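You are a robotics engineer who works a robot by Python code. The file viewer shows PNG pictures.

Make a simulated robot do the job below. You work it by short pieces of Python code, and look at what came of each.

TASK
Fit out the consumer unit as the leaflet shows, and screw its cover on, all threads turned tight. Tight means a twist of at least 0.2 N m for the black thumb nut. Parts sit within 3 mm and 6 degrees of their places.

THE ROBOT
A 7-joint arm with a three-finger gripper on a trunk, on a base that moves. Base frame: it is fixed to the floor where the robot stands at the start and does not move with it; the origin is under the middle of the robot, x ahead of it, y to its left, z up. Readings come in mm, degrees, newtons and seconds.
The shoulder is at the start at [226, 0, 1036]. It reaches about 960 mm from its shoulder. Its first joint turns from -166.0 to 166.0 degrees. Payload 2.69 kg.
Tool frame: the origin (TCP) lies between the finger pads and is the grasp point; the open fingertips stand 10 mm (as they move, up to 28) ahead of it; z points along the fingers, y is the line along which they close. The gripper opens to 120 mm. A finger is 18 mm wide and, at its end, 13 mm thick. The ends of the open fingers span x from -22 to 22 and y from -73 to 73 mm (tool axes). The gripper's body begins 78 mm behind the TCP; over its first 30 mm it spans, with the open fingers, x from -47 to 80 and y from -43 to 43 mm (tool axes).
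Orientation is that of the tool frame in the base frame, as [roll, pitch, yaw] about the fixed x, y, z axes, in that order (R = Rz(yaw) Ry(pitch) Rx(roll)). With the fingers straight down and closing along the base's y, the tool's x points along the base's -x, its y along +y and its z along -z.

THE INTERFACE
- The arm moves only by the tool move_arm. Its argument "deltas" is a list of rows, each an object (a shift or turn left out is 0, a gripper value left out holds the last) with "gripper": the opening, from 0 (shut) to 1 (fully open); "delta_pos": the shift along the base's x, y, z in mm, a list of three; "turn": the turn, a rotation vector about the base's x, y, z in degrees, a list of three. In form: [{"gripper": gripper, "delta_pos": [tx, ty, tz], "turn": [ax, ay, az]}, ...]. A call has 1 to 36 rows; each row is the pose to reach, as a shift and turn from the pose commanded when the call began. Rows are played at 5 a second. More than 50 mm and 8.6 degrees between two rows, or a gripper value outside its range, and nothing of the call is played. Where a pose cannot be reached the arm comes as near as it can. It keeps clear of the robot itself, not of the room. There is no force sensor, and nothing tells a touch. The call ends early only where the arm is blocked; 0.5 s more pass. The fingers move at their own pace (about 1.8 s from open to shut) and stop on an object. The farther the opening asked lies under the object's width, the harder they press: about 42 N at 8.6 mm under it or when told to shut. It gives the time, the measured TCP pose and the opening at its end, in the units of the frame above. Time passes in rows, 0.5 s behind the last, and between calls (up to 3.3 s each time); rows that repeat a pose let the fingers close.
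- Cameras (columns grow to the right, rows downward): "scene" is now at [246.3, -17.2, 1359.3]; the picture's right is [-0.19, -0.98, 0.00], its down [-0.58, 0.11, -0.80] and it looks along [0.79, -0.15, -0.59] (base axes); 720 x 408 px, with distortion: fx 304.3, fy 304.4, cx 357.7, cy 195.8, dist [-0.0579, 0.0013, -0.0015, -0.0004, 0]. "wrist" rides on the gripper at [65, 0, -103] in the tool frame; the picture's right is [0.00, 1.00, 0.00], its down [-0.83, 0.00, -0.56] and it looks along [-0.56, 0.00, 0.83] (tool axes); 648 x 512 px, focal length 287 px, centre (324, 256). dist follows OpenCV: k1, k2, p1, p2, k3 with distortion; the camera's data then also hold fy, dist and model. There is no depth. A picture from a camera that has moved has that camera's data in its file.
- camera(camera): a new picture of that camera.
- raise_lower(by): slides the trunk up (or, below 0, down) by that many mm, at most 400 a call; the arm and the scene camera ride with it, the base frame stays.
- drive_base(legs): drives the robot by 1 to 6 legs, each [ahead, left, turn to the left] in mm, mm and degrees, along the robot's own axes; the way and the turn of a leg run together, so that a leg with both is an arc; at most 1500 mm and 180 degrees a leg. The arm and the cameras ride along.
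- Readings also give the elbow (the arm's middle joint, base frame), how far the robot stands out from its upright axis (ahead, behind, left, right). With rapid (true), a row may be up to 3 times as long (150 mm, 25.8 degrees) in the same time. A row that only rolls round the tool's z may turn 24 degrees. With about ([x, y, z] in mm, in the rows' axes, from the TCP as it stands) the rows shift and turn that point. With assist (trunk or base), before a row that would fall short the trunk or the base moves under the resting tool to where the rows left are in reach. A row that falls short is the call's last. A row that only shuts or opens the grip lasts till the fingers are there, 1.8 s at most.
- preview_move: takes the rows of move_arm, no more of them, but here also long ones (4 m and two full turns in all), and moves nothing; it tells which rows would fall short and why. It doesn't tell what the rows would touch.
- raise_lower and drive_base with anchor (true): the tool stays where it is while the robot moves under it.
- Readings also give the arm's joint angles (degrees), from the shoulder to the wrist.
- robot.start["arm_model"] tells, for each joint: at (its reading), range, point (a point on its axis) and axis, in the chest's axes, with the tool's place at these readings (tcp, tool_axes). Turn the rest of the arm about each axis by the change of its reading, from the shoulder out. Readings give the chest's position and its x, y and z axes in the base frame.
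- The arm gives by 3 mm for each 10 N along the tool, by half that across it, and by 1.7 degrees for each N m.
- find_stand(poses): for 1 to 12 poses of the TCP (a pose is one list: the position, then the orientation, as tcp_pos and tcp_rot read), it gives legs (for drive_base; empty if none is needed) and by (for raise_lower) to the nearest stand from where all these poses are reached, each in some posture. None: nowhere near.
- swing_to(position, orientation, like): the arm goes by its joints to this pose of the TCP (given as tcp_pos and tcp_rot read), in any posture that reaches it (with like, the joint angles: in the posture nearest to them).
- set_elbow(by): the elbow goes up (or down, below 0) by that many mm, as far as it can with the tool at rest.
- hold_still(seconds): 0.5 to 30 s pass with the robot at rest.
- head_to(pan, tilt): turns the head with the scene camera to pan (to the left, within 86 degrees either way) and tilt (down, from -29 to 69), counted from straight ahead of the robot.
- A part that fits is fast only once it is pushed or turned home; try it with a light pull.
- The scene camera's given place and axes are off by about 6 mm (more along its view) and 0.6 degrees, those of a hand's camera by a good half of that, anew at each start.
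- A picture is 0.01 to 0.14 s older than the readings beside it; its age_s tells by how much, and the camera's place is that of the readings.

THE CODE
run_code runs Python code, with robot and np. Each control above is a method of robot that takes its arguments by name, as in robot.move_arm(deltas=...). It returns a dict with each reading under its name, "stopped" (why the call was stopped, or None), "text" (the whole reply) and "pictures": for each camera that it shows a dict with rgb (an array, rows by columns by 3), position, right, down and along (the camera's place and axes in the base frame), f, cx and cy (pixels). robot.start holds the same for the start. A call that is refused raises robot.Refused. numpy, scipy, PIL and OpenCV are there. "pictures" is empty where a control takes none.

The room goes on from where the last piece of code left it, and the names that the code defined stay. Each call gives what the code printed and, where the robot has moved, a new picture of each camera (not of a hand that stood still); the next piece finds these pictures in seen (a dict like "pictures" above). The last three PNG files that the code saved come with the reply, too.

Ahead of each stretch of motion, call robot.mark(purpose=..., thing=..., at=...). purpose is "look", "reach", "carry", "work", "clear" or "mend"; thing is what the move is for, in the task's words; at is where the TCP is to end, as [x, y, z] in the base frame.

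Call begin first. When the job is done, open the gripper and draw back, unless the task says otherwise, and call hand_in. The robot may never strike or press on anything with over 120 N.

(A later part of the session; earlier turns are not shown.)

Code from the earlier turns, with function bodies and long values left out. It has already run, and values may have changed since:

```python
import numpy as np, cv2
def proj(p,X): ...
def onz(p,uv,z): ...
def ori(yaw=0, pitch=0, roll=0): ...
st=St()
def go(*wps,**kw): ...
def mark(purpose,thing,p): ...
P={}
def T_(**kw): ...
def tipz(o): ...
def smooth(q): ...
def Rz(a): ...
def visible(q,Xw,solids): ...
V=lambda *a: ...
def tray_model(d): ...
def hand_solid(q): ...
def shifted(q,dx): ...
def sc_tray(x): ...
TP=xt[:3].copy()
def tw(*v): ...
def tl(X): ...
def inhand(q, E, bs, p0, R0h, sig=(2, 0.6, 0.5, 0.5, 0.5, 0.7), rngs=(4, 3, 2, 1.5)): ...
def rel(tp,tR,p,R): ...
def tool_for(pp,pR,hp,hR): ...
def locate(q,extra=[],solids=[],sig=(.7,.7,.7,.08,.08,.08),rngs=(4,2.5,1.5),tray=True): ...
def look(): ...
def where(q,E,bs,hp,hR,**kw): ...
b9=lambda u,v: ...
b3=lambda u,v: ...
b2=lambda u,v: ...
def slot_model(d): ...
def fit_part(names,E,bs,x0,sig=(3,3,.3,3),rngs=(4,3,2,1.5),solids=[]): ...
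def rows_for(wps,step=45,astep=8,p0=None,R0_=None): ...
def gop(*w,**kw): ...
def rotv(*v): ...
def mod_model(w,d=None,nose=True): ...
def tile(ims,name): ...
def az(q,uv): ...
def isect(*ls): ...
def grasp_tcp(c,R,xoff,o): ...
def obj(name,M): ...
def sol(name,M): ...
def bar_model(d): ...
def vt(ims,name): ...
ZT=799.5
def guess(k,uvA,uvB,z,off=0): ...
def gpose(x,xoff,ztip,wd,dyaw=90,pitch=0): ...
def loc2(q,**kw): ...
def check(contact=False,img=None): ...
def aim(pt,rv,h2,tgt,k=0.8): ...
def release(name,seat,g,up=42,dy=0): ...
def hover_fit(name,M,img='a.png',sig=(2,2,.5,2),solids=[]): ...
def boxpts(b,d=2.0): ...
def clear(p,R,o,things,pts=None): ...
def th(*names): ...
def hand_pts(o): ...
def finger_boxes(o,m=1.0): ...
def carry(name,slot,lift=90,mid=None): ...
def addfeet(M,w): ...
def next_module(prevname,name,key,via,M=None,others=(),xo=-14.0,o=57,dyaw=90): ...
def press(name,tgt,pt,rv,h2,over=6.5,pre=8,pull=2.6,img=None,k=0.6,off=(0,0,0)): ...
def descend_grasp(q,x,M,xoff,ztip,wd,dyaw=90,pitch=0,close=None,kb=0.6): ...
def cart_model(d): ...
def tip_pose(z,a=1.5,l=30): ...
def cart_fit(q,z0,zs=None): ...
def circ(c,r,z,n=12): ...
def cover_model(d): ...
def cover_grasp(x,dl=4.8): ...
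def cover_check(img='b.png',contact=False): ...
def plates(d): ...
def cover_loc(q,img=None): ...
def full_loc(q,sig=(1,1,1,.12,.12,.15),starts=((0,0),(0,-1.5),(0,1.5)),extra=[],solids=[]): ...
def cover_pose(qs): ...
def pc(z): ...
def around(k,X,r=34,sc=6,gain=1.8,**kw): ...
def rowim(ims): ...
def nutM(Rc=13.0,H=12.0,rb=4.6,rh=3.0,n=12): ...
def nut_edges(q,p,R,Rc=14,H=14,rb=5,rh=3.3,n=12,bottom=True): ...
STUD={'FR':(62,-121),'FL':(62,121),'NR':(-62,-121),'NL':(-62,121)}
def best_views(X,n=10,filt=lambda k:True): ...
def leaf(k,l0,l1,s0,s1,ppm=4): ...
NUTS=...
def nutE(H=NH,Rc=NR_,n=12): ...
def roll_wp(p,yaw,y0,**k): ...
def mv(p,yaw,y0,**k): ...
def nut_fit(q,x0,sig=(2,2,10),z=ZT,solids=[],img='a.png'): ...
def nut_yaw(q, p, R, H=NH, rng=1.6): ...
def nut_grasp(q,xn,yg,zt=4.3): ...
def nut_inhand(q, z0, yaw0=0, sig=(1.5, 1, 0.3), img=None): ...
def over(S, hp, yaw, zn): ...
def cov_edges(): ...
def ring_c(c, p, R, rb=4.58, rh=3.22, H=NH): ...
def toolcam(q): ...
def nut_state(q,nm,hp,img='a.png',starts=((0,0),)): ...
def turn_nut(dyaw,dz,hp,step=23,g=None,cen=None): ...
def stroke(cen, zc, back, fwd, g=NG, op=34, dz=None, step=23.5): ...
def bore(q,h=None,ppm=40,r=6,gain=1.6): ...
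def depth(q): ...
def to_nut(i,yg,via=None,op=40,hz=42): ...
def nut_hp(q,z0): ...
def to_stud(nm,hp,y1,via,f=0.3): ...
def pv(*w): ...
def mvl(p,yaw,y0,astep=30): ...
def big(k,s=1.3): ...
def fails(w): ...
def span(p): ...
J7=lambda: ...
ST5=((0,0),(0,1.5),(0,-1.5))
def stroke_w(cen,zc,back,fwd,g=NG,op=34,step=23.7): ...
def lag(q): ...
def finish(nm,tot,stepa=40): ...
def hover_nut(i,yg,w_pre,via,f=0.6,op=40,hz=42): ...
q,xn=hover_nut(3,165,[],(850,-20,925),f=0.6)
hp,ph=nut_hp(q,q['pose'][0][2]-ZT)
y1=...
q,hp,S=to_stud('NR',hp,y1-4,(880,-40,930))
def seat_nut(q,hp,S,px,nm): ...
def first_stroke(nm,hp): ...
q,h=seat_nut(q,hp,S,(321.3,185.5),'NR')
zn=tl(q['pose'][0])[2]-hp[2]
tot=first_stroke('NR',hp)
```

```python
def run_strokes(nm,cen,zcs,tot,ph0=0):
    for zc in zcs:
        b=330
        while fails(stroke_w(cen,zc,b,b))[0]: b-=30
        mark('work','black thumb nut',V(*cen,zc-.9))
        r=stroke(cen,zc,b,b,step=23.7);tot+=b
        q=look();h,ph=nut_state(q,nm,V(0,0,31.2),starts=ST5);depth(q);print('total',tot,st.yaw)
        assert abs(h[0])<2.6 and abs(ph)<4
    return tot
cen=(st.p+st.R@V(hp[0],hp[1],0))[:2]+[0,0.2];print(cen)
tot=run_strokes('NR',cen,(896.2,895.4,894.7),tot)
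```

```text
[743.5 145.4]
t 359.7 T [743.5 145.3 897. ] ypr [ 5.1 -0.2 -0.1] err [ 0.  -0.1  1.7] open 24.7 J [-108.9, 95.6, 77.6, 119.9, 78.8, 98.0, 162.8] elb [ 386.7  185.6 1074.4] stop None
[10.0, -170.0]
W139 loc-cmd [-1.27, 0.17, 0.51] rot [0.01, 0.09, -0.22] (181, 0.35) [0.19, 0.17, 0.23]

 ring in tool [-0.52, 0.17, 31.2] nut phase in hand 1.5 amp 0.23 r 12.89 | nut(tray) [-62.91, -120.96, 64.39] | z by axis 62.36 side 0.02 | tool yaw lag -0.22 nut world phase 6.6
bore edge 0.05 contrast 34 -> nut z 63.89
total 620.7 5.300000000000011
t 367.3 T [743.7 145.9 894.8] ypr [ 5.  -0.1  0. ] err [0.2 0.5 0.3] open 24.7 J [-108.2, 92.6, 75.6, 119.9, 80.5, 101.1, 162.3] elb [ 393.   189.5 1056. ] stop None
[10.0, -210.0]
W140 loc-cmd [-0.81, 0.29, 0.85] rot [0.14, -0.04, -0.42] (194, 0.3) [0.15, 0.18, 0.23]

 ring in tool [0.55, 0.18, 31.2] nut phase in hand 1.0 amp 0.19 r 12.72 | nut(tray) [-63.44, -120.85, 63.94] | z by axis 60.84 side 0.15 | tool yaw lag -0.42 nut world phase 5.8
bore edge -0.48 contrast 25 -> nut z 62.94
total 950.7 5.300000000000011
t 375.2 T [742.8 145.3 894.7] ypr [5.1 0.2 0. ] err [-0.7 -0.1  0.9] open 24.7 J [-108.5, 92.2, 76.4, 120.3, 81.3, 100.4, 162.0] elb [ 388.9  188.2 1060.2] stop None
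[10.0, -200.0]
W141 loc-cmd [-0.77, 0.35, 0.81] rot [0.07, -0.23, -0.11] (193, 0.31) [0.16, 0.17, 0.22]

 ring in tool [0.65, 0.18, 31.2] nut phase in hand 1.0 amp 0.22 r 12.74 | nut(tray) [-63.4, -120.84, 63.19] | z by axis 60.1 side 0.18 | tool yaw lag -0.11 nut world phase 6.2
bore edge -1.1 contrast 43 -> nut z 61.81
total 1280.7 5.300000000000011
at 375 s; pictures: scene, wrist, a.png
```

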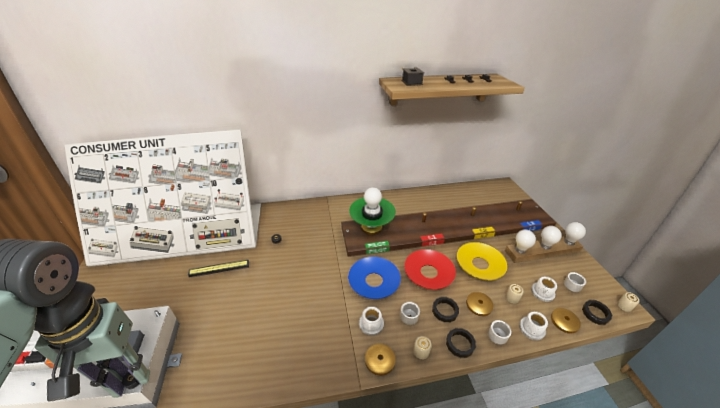

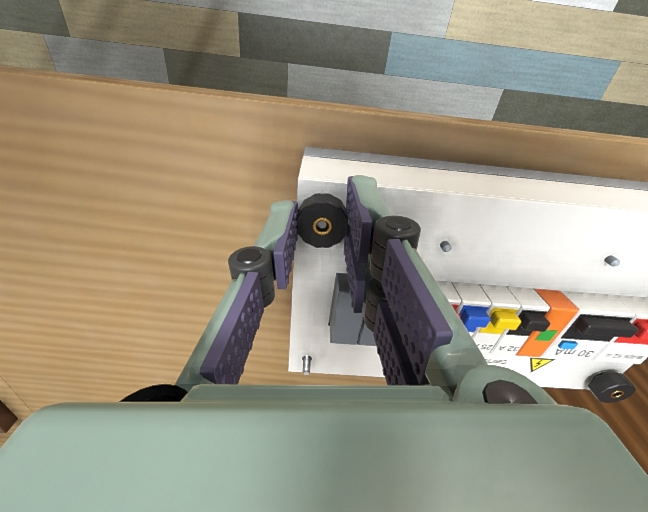

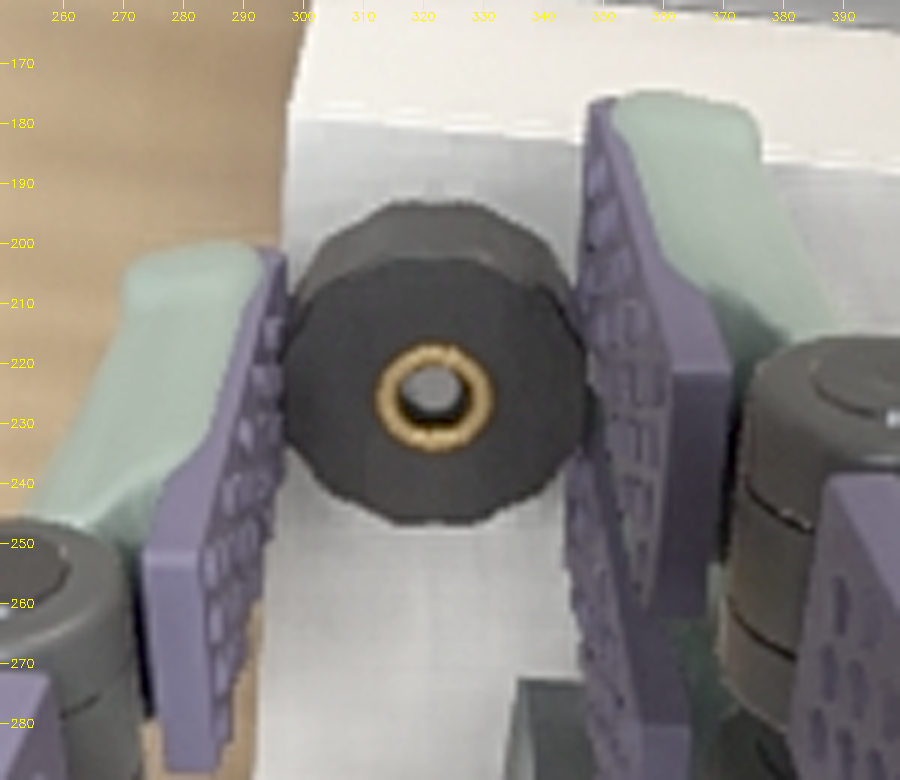

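```python
def finish(nm,tot,stepa=20,base=0.0,want=0.7):
    while True:
        q=look();h,ph=nut_state(q,nm,V(0,0,31.2),starts=ST5);depth(q);a,b=lag(q);L=(a+b)/2-base;print('total',round(tot),'yaw',round(st.yaw,1),'lag',round(a,2),round(b,2))
        if abs(ph)>6 or L>want: print('tight');return tot
        d=min(stepa,168-J7())
        if d<6: print('stroke used up');return tot
        gop(dict(R=ori(st.yaw-d),via=[0,0,-d],astep=10));st.yaw-=d;tot+=d
mark('work','black thumb nut',V(*cen,893.3))
r=stroke(cen,894.0,330,260,g=16,step=23.7);tot+=260
tot=finish('NR',tot,base=-0.1)
```

```text
t 382.5 T [743.1 146.  895.2] ypr [76.   0.3 -0. ] err [-0.4  0.6  1.9] open 24.7 J [-109.3, 96.9, 79.1, 120.2, 78.7, 95.8, 92.2] elb [ 387.2  186.5 1087.9] stop None
[80.0, -140.0]
W142 loc-cmd [-0.14, 1.49, -0.14] rot [0.2, -0.1, 0.7] (76, 0.1) [0.26, 0.18, 0.46]

 ring in tool [0.0, 0.33, 31.2] nut phase in hand 2.2 amp 0.19 r 12.78 | nut(tray) [-62.5, -119.67, 61.73] | z by axis 63.51 side 1.0 | tool yaw lag 0.7 nut world phase 18.2
bore edge -1.23 contrast 24 -> nut z 61.58
total 1541 yaw 75.3 lag 0.7 0.7
tight
at 382 s; pictures: scene, wrist, a.png
```

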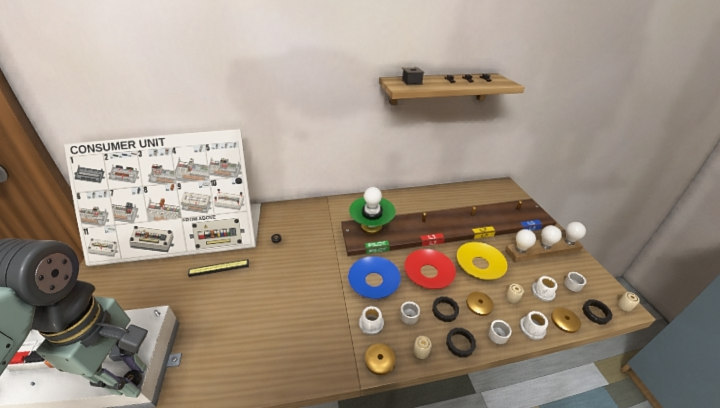

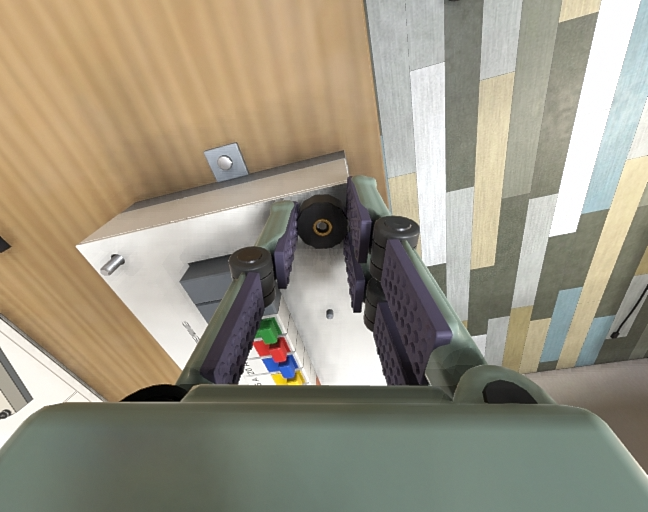

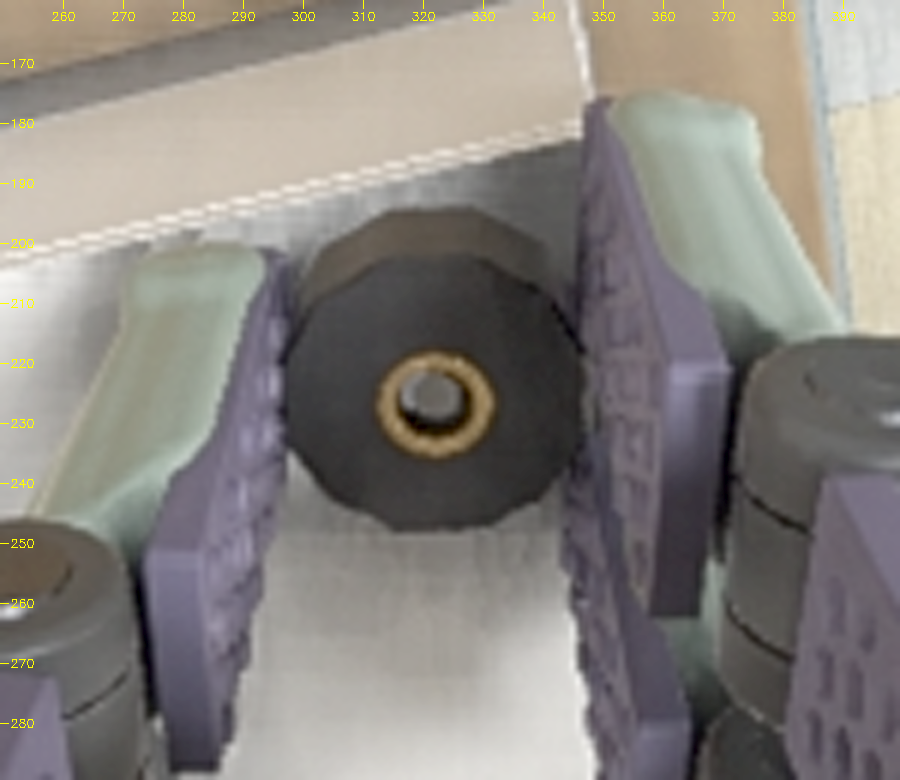

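```python
gop(dict(R=ori(st.yaw-35),via=[0,0,-35],astep=12));st.yaw-=35;tot+=35
q=look();h,ph=nut_state(q,'NR',V(0,0,31.2),starts=ST5);depth(q);print(lag(q),st.yaw,tot)
```

```text
t 383.4 T [742.9 145.6 895.1] ypr [41.2  0.1  0.1] err [-0.6  0.3  1.8] open 24.7 J [-108.8, 94.5, 77.6, 120.2, 79.9, 98.4, 126.4] elb [ 386.3  187.7 1069.7] stop None
W143 loc-cmd [-0.03, -0.39, 0.55] rot [0.11, 0.04, 1.01] (61, 0.12) [0.32, 0.22, 0.34]

 ring in tool [-0.15, 0.34, 31.2] nut phase in hand 4.0 amp 0.24 r 12.87 | nut(tray) [-62.26, -121.32, 62.43] | z by axis 61.26 side 0.04 | tool yaw lag 1.01 nut world phase 15.3
bore edge -1.43 contrast 49 -> nut z 61.22
(np.float64(0.8999999999999773), np.float64(1.0103412415776916)) 40.30000000000001 1575.7
at 383 s; pictures: scene, wrist, a.png
```

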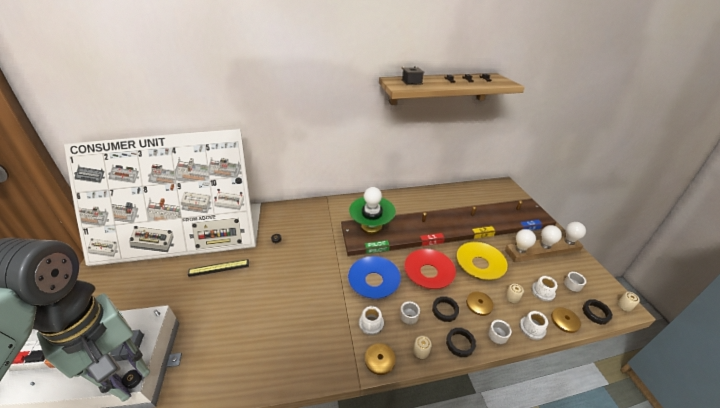

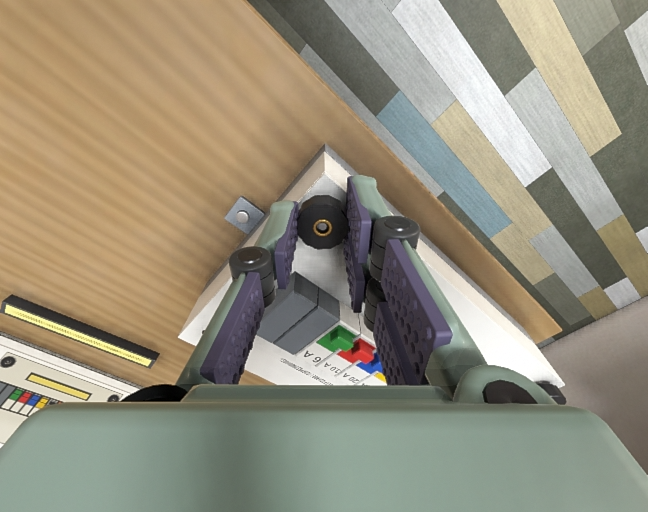

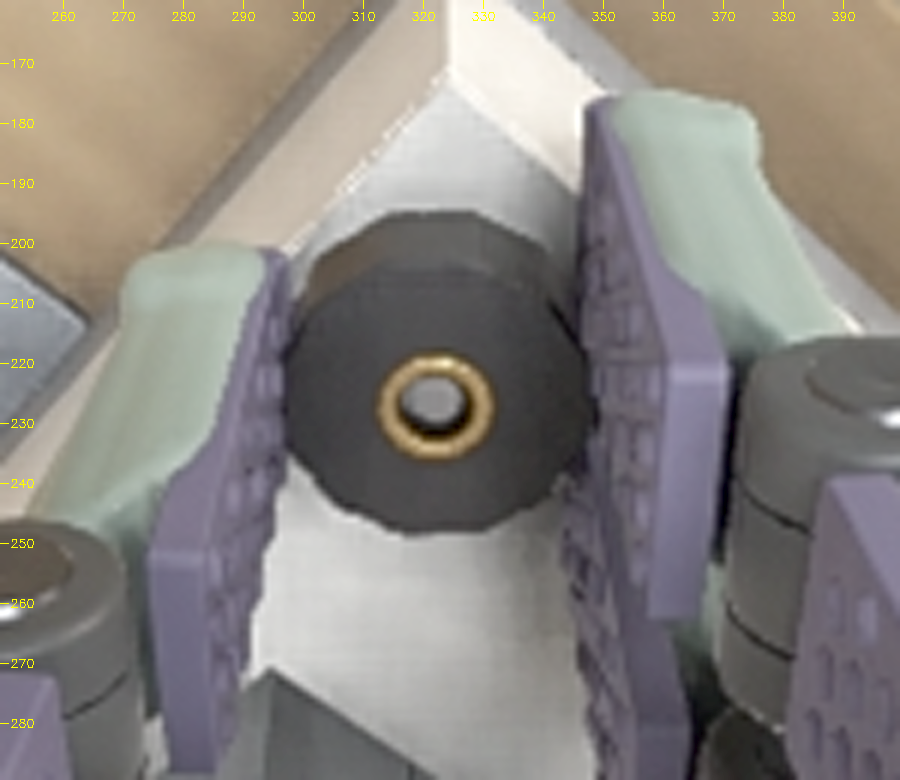

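```python
mark('clear','black thumb nut',st.p+[0,0,32])
q,xn=hover_nut(2,155.4,[dict(g=34),dict(p=st.p+[0,0,32],step=16)],(985,5,925),f=0.65)
```

```text
t 387.6 T [1097.9  -61.3  874.7] ypr [155.4   0.    0.2] err [-0.4 -0.4  1.6] open 39.4 J [-42.4, 105.9, 101.5, 67.6, 70.7, 85.8, 2.0] elb [ 754.7   46.8 1123.5] stop None
W144 nut [1098.35, -60.22, 6.27] (78, 0.18)
ring [1098.4  -60.3  799.5] yaw 5.5 bias [-0.5  0.8  1.3]
at 388 s; pictures: scene, wrist, a.png
```

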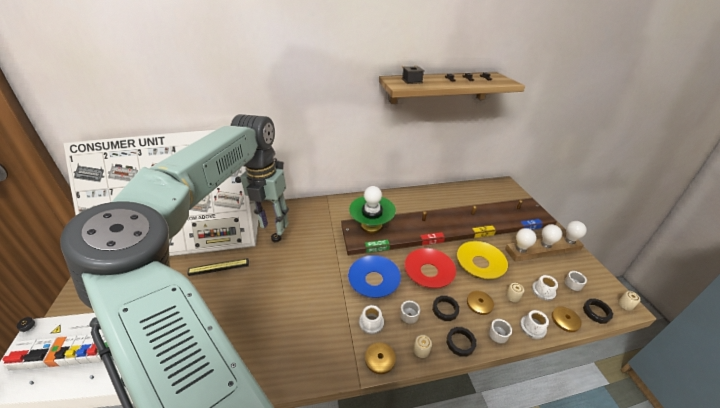

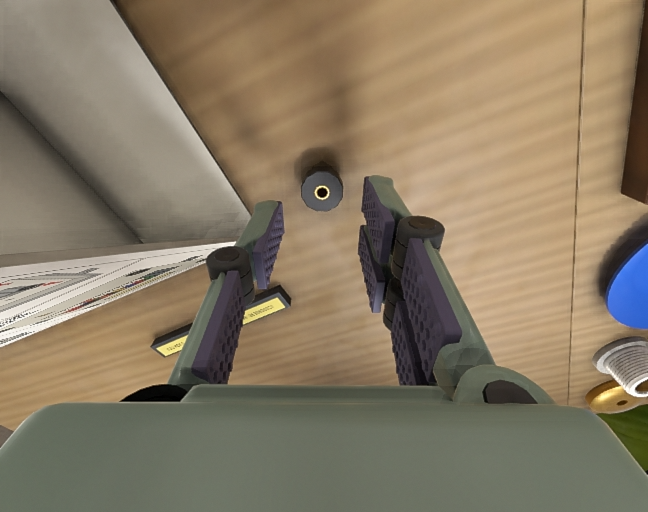

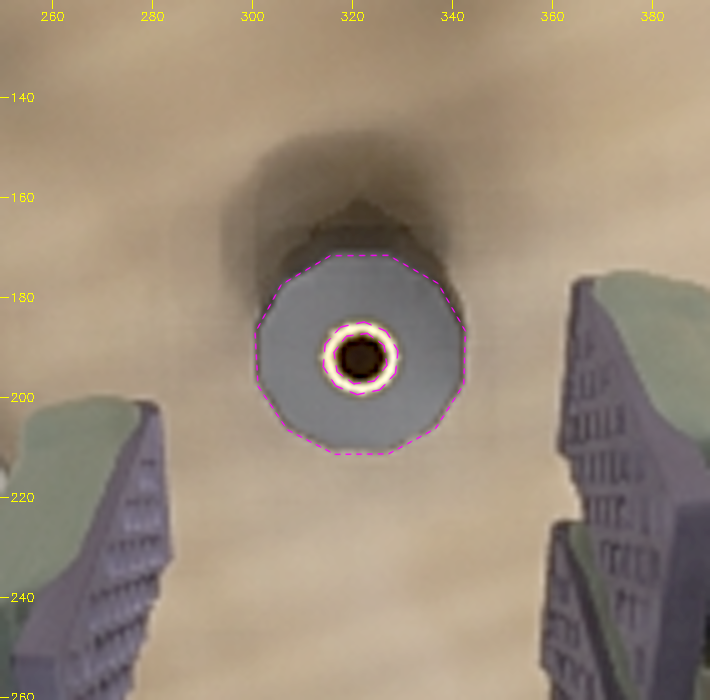

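```python
q=nut_grasp(q,xn,155.5)
hp,ph=nut_hp(q,q['pose'][0][2]-ZT);print(q['pose'][0]-st.p)
assert 24<st.r['opening']<26.3 and abs(hp[0])<2.2 and abs(ph)<5
S=tw(STUD['FR'][0]+.2,STUD['FR'][1]+.1,0)
for y1 in (305,295,285,275,265,255):
    ym=st.yaw+(y1-st.yaw)*.3
    f,t=fails([dict(p=st.p+[0,0,30],step=15),mv((1000,-10,920),ym,st.yaw),mv(over(S,hp,y1,114.2),y1,ym),dict(p=over(S,hp,y1,63),step=16)]);print(y1,f)
    if not f: break
q,hp,S=to_stud('FR',hp,y1-4,(1000,-10,920))
```

```text
t 389.3 T [1098.5  -61.9  829.7] ypr [155.4   0.1   0.2] err [-0.1 -1.  -0.7] open 25.1 J [-42.2, 102.7, 103.6, 68.2, 72.8, 82.6, 1.5] elb [ 755.7   49.8 1101.8] stop None
W145 in hand [-0.47, 0.16, 30.3] phase -0.6 r [12.72, -0.03, 0.19]
[ 0.8 -0.4 -0.6]
305 []
t 394.0 T [866.3 146.5 944. ] ypr [-58.8  -0.3  -0.1] err [-1.1  0.2 -0.7] open 25.1 J [-89.9, 109.7, 84.8, 98.9, 69.7, 92.0, -131.0] elb [ 509.2  174.8 1159.3] stop None
[300.0, -30.0]
W146 in hand [-0.31, 0.08, 30.3] phase 0.1 r [12.9, -0.4, 0.22]
loc-cmd [-0.6, -0.28, -0.62] rot [0.03, 0.32, 0.18] (73, 0.15) [0.18, 0.18, 0.23]
stud px [[323.9 189.1]] in tool [-0.8  1.1 69.7] nut [-0.3  0.1 30.3]
at 394 s; pictures: scene, wrist, a.png, b.png
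```

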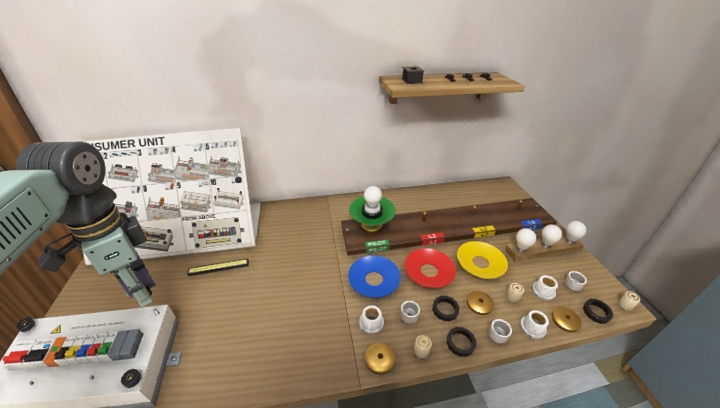

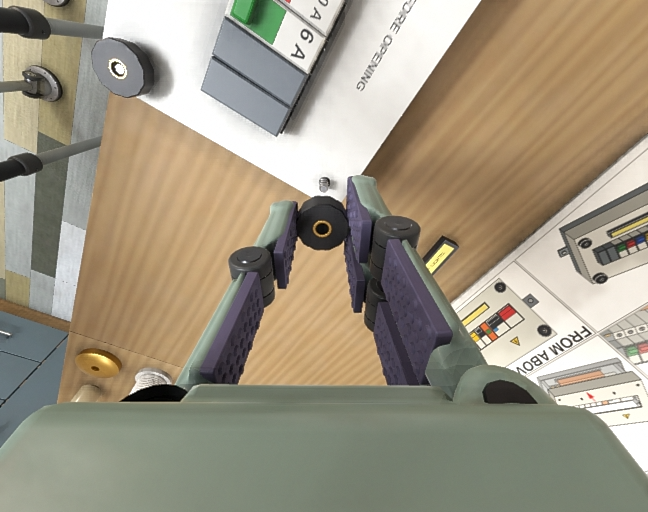

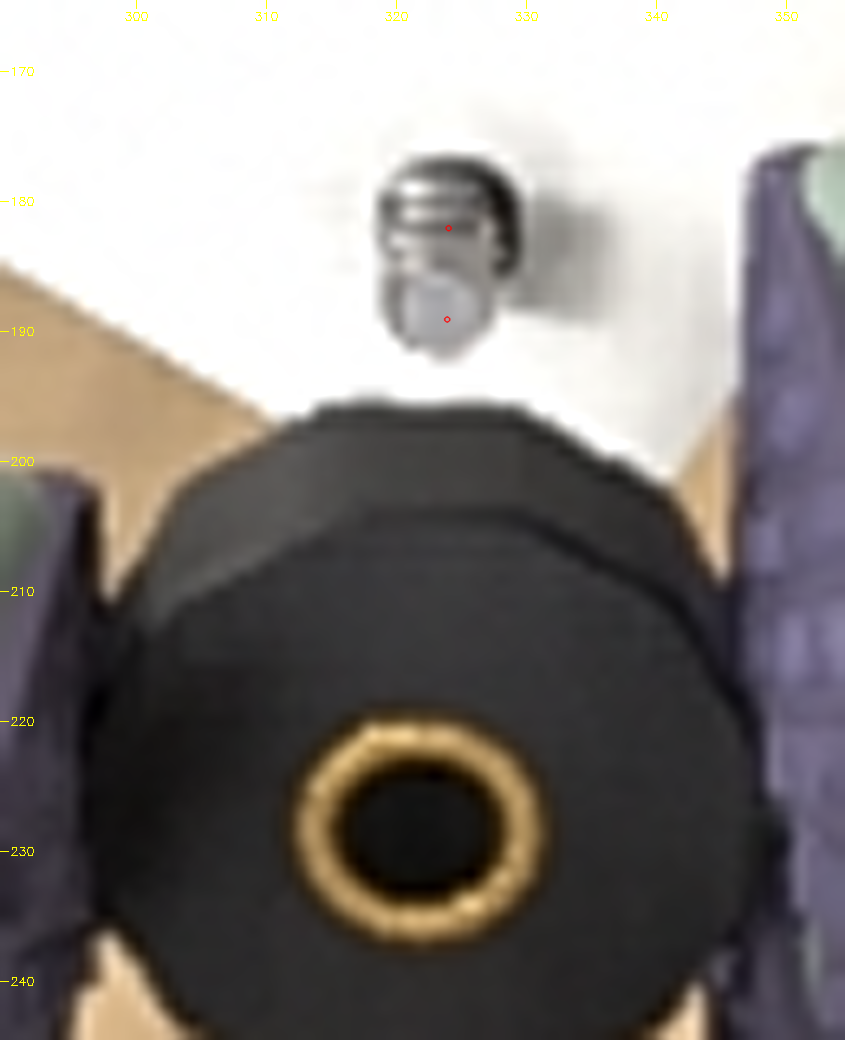

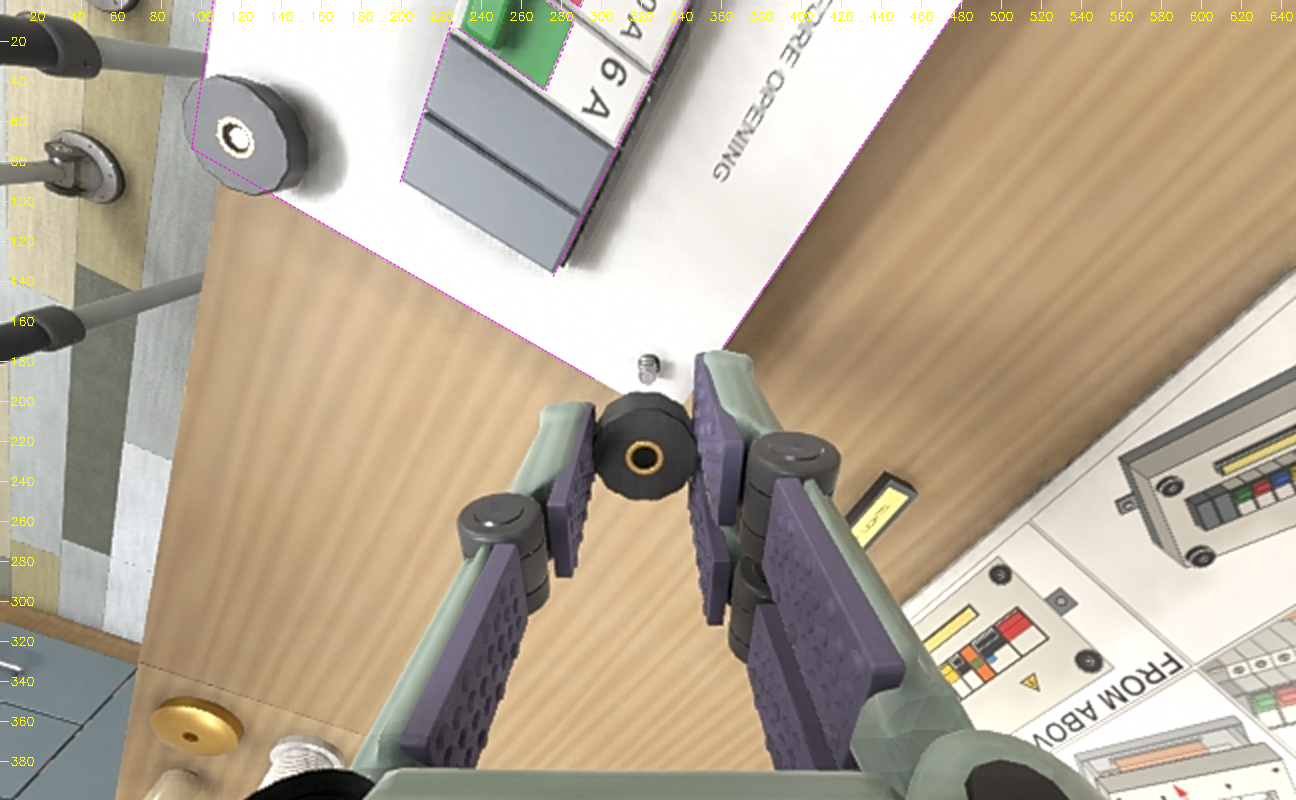

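```python
q,h=seat_nut(q,hp,S,(323.2,188.5),'FR')
zn=tl(q['pose'][0])[2]-hp[2];print(zn)
assert zn<67.5 and np.abs(h-hp).max()<0.7
tot=first_stroke('FR',hp)
```

```text
stud [  61.6 -120.8   74.2] corr [0.6 0.2] [0.3 0.3]
t 395.3 T [868.2 146.9 895.6] ypr [-59.    0.1   0.1] err [0.3 0.3 2.1] open 25.1 J [-90.1, 106.5, 88.8, 101.6, 73.6, 87.6, -132.1] elb [ 507.3  182.3 1137.8] stop None
W147 loc-cmd [-0.7, -0.74, 1.95] rot [-0.2, 0.04, -0.02] (54, 0.17) [0.11, 0.13, 0.16]

 ring in tool [-0.29, 0.13, 30.3] nut phase in hand -0.1 amp 0.19 r 12.5 | nut(tray) [61.8, -121.37, 64.96] | z by axis 65.26 side 0.55 | tool yaw lag -0.02 nut world phase 0.9
bore edge 0.97 contrast 5 -> nut z 65.56
64.95499221751048
t 398.4 T [866.6 146.6 895.5] ypr [3.8 0.3 0. ] err [-1.2  0.3  2.3] open 25.1 J [-88.7, 94.2, 79.0, 101.7, 83.7, 99.8, 162.5] elb [ 511.4  193.7 1065.5] stop None
rows 13 [10.0, -300.0]
W148 loc-cmd [-0.12, -0.47, 2.07] rot [0.05, -0.06, 0.1] (148, 0.19) [0.09, 0.09, 0.19]

 ring in tool [-0.29, 0.24, 30.3] nut phase in hand 0.2 amp 0.21 r 12.73 | nut(tray) [62.38, -120.84, 64.77] | z by axis 65.08 side 0.03 | tool yaw lag 0.1 nut world phase 4.2
bore edge 0.45 contrast 33 -> nut z 64.61
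297.1 3.8999999999999773
at 398 s; pictures: scene, wrist, a.png
```

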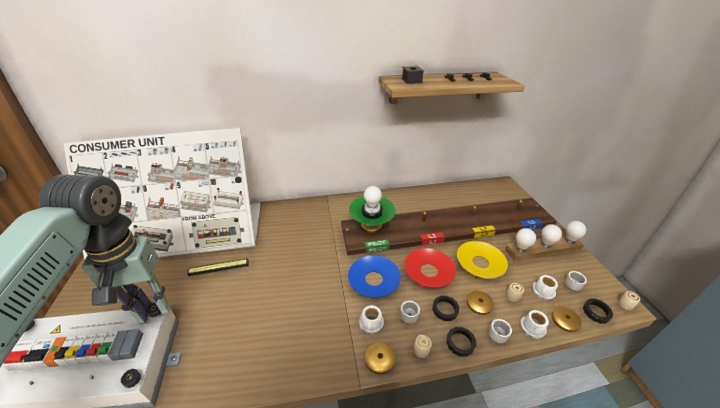

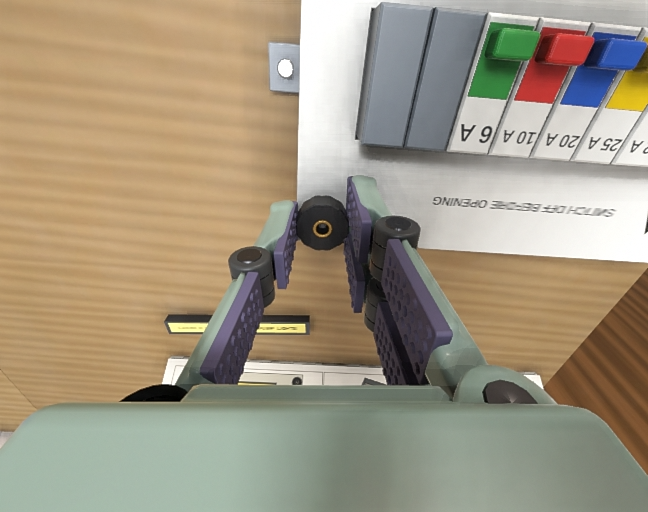

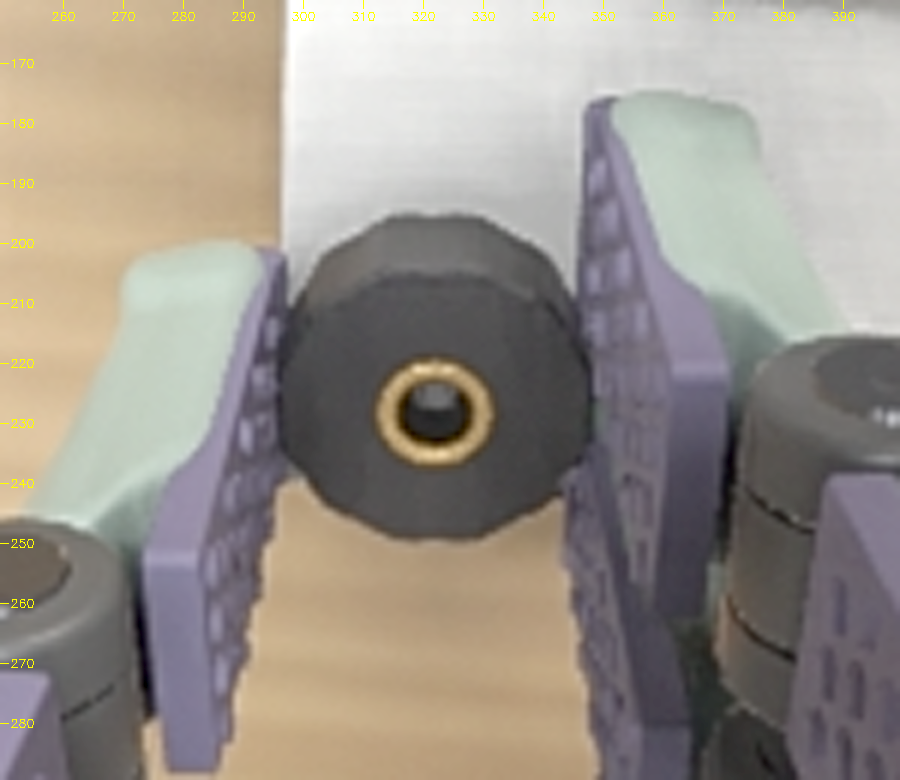

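```python
cen=(st.p+st.R@V(hp[0],hp[1],0))[:2]+[-0.2,0.0];print(cen)
tot=run_strokes('FR',cen,(896.0,895.2,894.6),tot)
```

```text
[867.9 146.4]
t 406.0 T [867.  146.8 895.5] ypr [3.6 0.2 0. ] err [-0.8  0.4  0.4] open 25.1 J [-88.7, 94.6, 79.2, 101.5, 83.3, 99.5, 162.9] elb [ 517.   195.5 1068.1] stop None
[10.0, -290.0]
W149 loc-cmd [0.32, -0.4, 0.22] rot [-0.09, -0.01, -0.12] (148, 0.19) [0.1, 0.09, 0.19]

 ring in tool [0.25, 0.13, 31.2] nut phase in hand -0.3 amp 0.22 r 12.78 | nut(tray) [62.35, -120.89, 63.91] | z by axis 64.19 side 0.03 | tool yaw lag -0.12 nut world phase 3.5
bore edge -0.13 contrast 26 -> nut z 63.57
total 627.1 3.8999999999999773
t 413.7 T [866.9 146.8 895.3] ypr [ 3.7  0.2 -0.1] err [-0.9  0.4  1. ] open 25.1 J [-88.6, 94.5, 79.0, 101.4, 83.3, 99.8, 162.7] elb [ 516.2  195.2 1063.3] stop None
[10.0, -290.0]
W150 loc-cmd [0.2, -0.44, 0.79] rot [-0.16, 0.02, -0.07] (150, 0.18) [0.09, 0.09, 0.19]

 ring in tool [0.62, 0.14, 31.2] nut phase in hand 0.7 amp 0.19 r 12.82 | nut(tray) [61.86, -120.98, 63.67] | z by axis 63.03 side 0.02 | tool yaw lag -0.07 nut world phase 4.6
bore edge -0.58 contrast 31 -> nut z 62.76
total 957.1 3.8999999999999773
t 421.2 T [866.4 145.5 893.7] ypr [ 3.8 -0.1 -0.1] err [-1.5 -0.9  0. ] open 25.1 J [-88.6, 94.8, 79.6, 101.4, 83.0, 99.3, 162.6] elb [ 512.9  195.2 1067. ] stop None
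[10.0, -280.0]
W151 loc-cmd [-0.19, -0.54, -0.13] rot [-0.19, 0.28, 0.06] (145, 0.2) [0.09, 0.09, 0.19]

 ring in tool [-0.21, 0.2, 31.2] nut phase in hand -1.3 amp 0.2 r 12.82 | nut(tray) [62.15, -120.98, 62.15] | z by axis 62.18 side 0.04 | tool yaw lag 0.06 nut world phase 2.7
bore edge -0.95 contrast 43 -> nut z 62.08
total 1287.1 3.8999999999999773
at 421 s; pictures: scene, wrist, a.png
```

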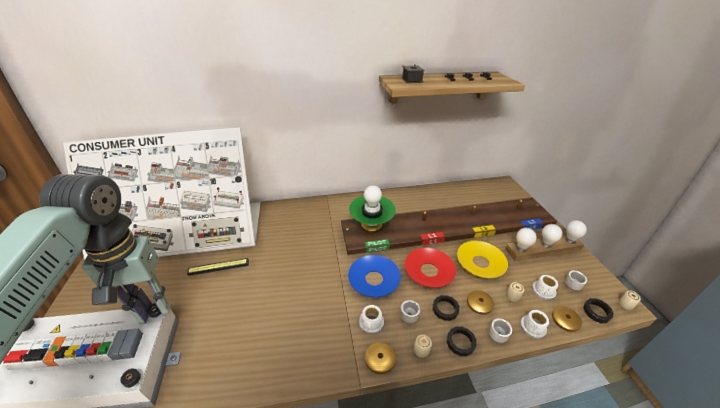

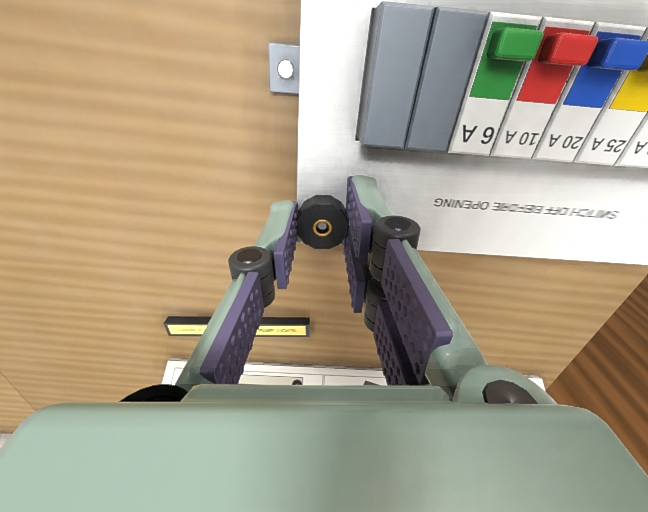

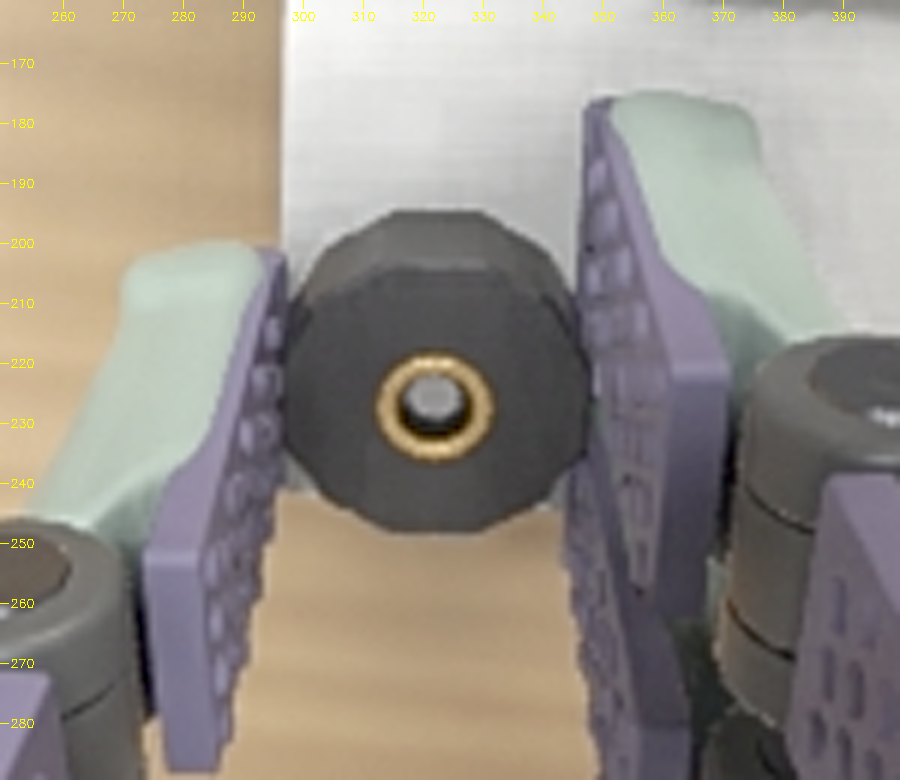

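```python
mark('work','black thumb nut',V(*cen,893.3))
r=stroke(cen,894.1,330,288,g=16,step=23.7);tot+=288
tot=finish('FR',tot,base=0.0,want=0.72)
```

```text
t 429.0 T [866.6 145.5 893.4] ypr [46.5 -0.1  0.1] err [-1.3 -0.8  0.1] open 25.4 J [-88.8, 94.7, 80.3, 101.7, 83.4, 98.5, 120.0] elb [ 517.5  197.4 1071.9] stop None
[50.0, -260.0]
W152 loc-cmd [-0.12, -0.88, 0.01] rot [0.02, 0.15, 0.56] (265, 0.13) [0.08, 0.08, 0.2]

 ring in tool [0.01, 0.29, 31.2] nut phase in hand 6.0 amp 0.22 r 12.91 | nut(tray) [61.87, -121.23, 61.91] | z by axis 61.08 side 0.03 | tool yaw lag 0.56 nut world phase 22.5
bore edge -1.53 contrast 38 -> nut z 61.04
total 1575 yaw 45.9 lag 0.6 0.56
tight
at 429 s; pictures: scene, wrist, a.png
```

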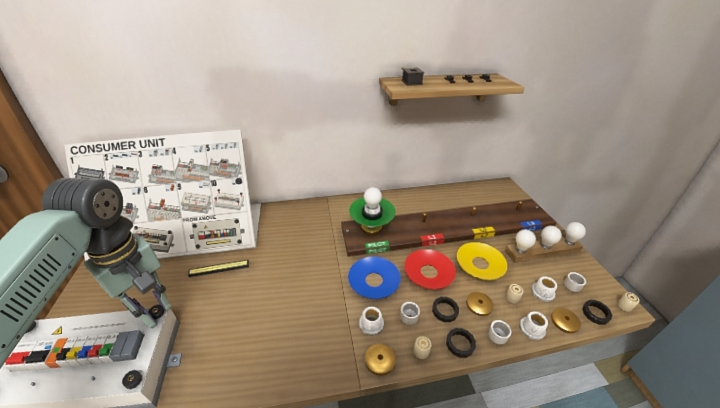

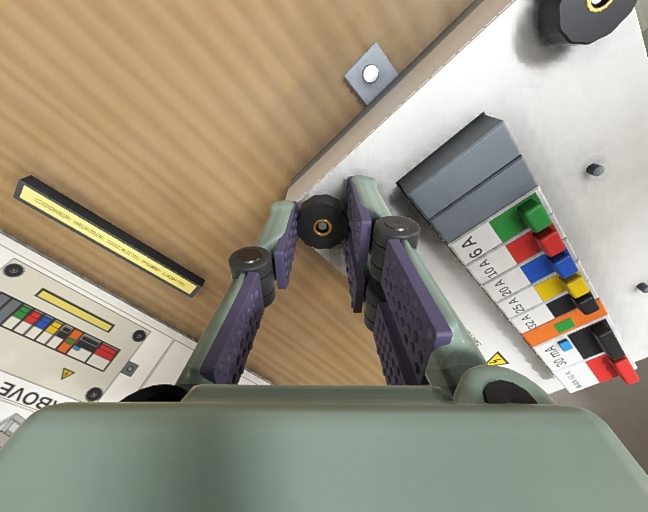

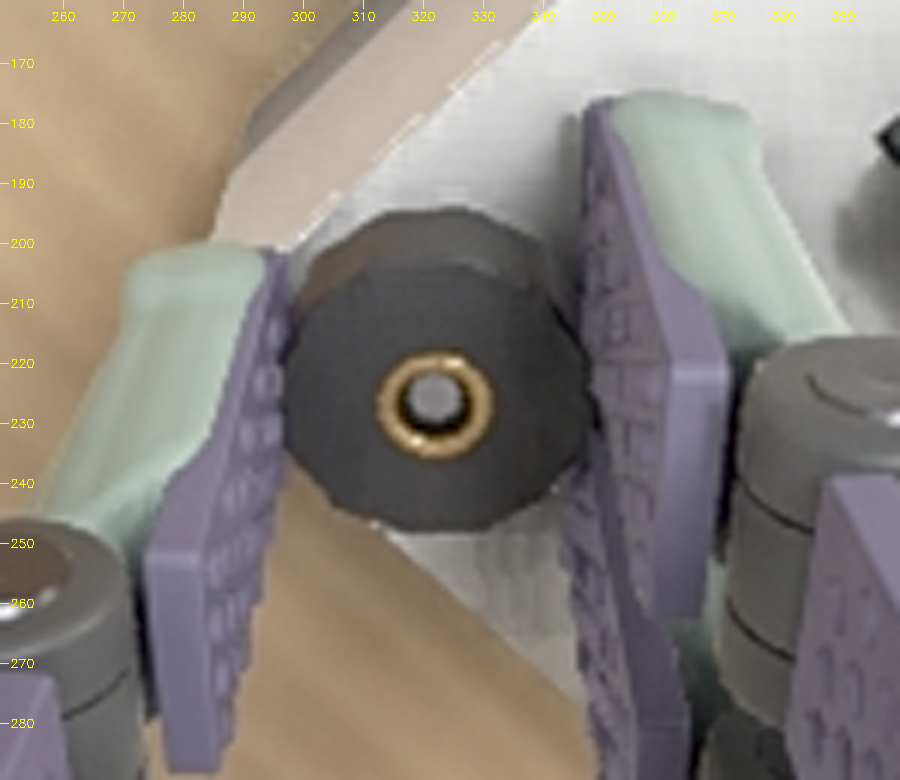

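```python
gop(dict(R=ori(st.yaw-15),via=[0,0,-15],astep=8));st.yaw-=15;tot+=15
q=look();h,ph=nut_state(q,'FR',V(0,0,31.2),starts=ST5,img=None);depth(q);print(lag(q),st.yaw,tot)
PG=[tw(-50,-40,66),tw(-50,40,66)]
rows_=[]
for X in PG:
    bv=best_views(X,40,filt=lambda k:int(k[1:])>=99);print(bv[:16])
ks=['W100','W119','W104','W136','W127','W141','W152']
rows_=[]
for k in ks:
    for X in PG:
        u=proj(P[k],X)[0]
        if 5<u[0]<643 and 5<u[1]<380 and visible(P[k],X[None],[hand_solid(P[k])])[0]: rows_.append(around(k,X,r=22,sc=8,gain=1.0,grid=5))
vt([rowim(rows_[i:i+5]) for i in range(0,len(rows_),5)],'a.png')
```

```text
t 429.8 T [866.3 145.3 893.4] ypr [31.9 -0.2 -0. ] err [-1.6 -1.1  0.1] open 24.7 J [-88.8, 94.2, 79.9, 101.7, 83.6, 99.0, 134.5] elb [ 517.2  194.6 1070.4] stop None
W153 loc-cmd [-0.38, -0.98, 0.03] rot [-0.13, 0.13, 1.08] (214, 0.13) [0.08, 0.08, 0.21]

 ring in tool [-0.29, 0.36, 31.2] nut phase in hand 6.5 amp 0.2 r 12.88 | nut(tray) [61.89, -121.14, 61.93] | z by axis 61.28 side 0.04 | tool yaw lag 1.08 nut world phase 8.5
bore edge -1.33 contrast 46 -> nut z 61.4
(np.float64(1.0000000000000284), np.float64(1.0793687758652766)) 30.899999999999977 1590.1
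[(141, 'W100', [442, 139]), (141, 'W99', [440, 138]), (147, 'W137', [439, 56]), (179, 'W141', [464, 250]), (180, 'W138', [462, 245]), (180, 'W139', [463, 249]), (180, 'W140', [463, 248]), (186, 'W153', [629, 107]), (194, 'W136', [407, 60]), (198, 'W152', [606, 185]), (199, 'W142', [333, 326]), (241, 'W133', [296, 300]), (281, 'W105', [124, 362]), (284, 'W104', [127, 357]), (295, 'W122', [340, 342]), (308, 'W103', [155, 315])]
[(137, 'W128', [405, 32]), (140, 'W129', [251, 34]), (150, 'W132', [165, 118]), (155, 'W130', [162, 130]), (172, 'W125', [164, 213]), (172, 'W126', [164, 211]), (172, 'W131', [164, 218]), (173, 'W127', [166, 215]), (175, 'W124', [168, 211]), (190, 'W112', [623, 142]), (202, 'W123', [344, 321]), (222, 'W105', [112, 285]), (225, 'W104', [116, 281]), (229, 'W140', [598, 259]), (229, 'W141', [599, 261]), (230, 'W138', [596, 255])]
at 430 s; pictures: scene, wrist, a.png
```

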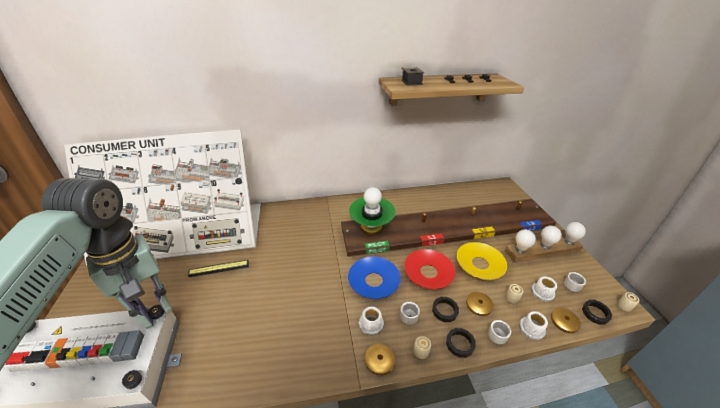

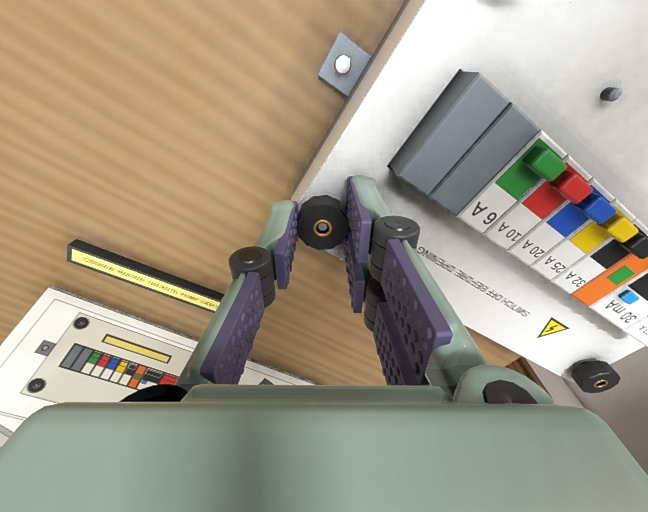

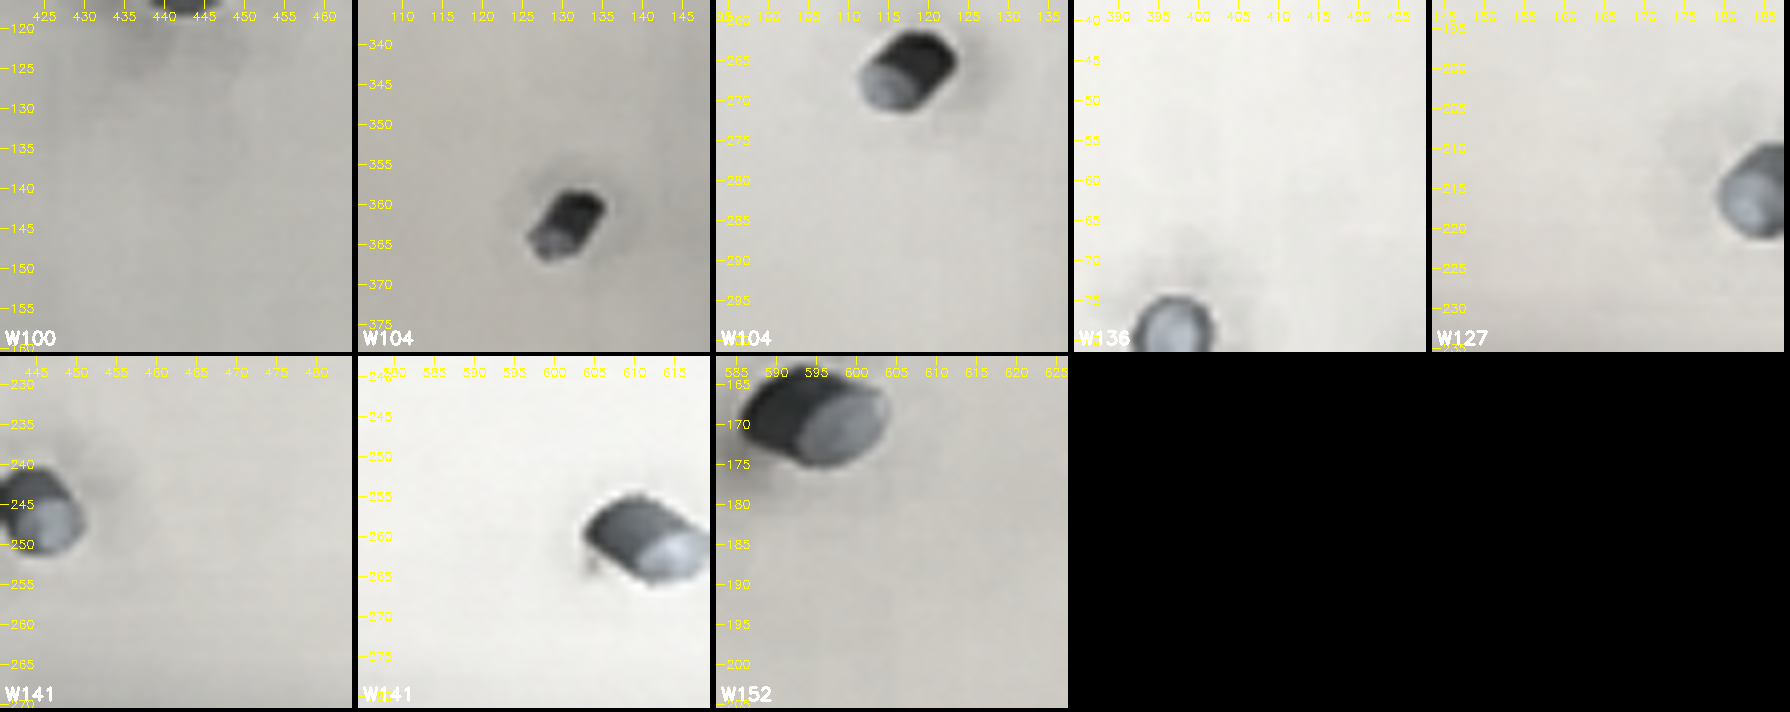

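```python
X1,e=T_(W104=(128.7,365),W136=(397.2,78.8),W141=(446.8,247.5),W152=(598.5,170.3));print(tl(V(*X1)),e)
X2,e=T_(W104=(114.5,268.7),W127=(184,217.3),W141=(614.8,262.5));print(tl(V(*X2)),e)
ims=[]
for k in ['W100','W136','W137','W152','W153','W141','W128','W129','W132','W130','W125','W119','W112','W105']:
    for X in (V(*X1),V(*X2)):
        u=proj(P[k],X)[0]
        if 10<u[0]<638 and 10<u[1]<380 and visible(P[k],X[None],[hand_solid(P[k])])[0] and np.linalg.norm(P[k]['position']-X)<225: ims.append(around(k,X,r=16,sc=10,gain=1.0,grid=5,pts=list(proj(P[k],[X,V(X[0],X[1],TP[2]+61)]))))
vt([rowim(ims[i:i+5]) for i in range(0,len(ims),5)],'a.png')
print(best_views(V(1035,75,ZT+8),30,filt=lambda k:int(k[1:])>=99))
vt([rowim([around(k,V(1035,75,ZT+4),r=125,sc=3.5,gain=1.5,grid=20) for k in ['W101','W152']]),rowim([around(k,V(1035,75,ZT+4),r=125,sc=3.5,gain=1.5,grid=20) for k in ['W143','W72']])],'b.png')
```

```text
[-49.9 -49.7  65.8] [0.34, 0.15, 0.39, 0.31]
[-50.1  49.5  66.2] [0.47, 0.47, 0.22]
[(248, 'W101', [585, 193]), (289, 'W152', [112, 256]), (298, 'W153', [155, 294]), (394, 'W143', [81, 343]), (397, 'W137', [537, 354]), (424, 'W136', [512, 321]), (477, 'W133', [47, 326]), (507, 'W125', [10, 378]), (508, 'W127', [13, 379]), (509, 'W124', [12, 375]), (536, 'W122', [534, 376])]
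at 430 s; pictures: a.png, b.png
```

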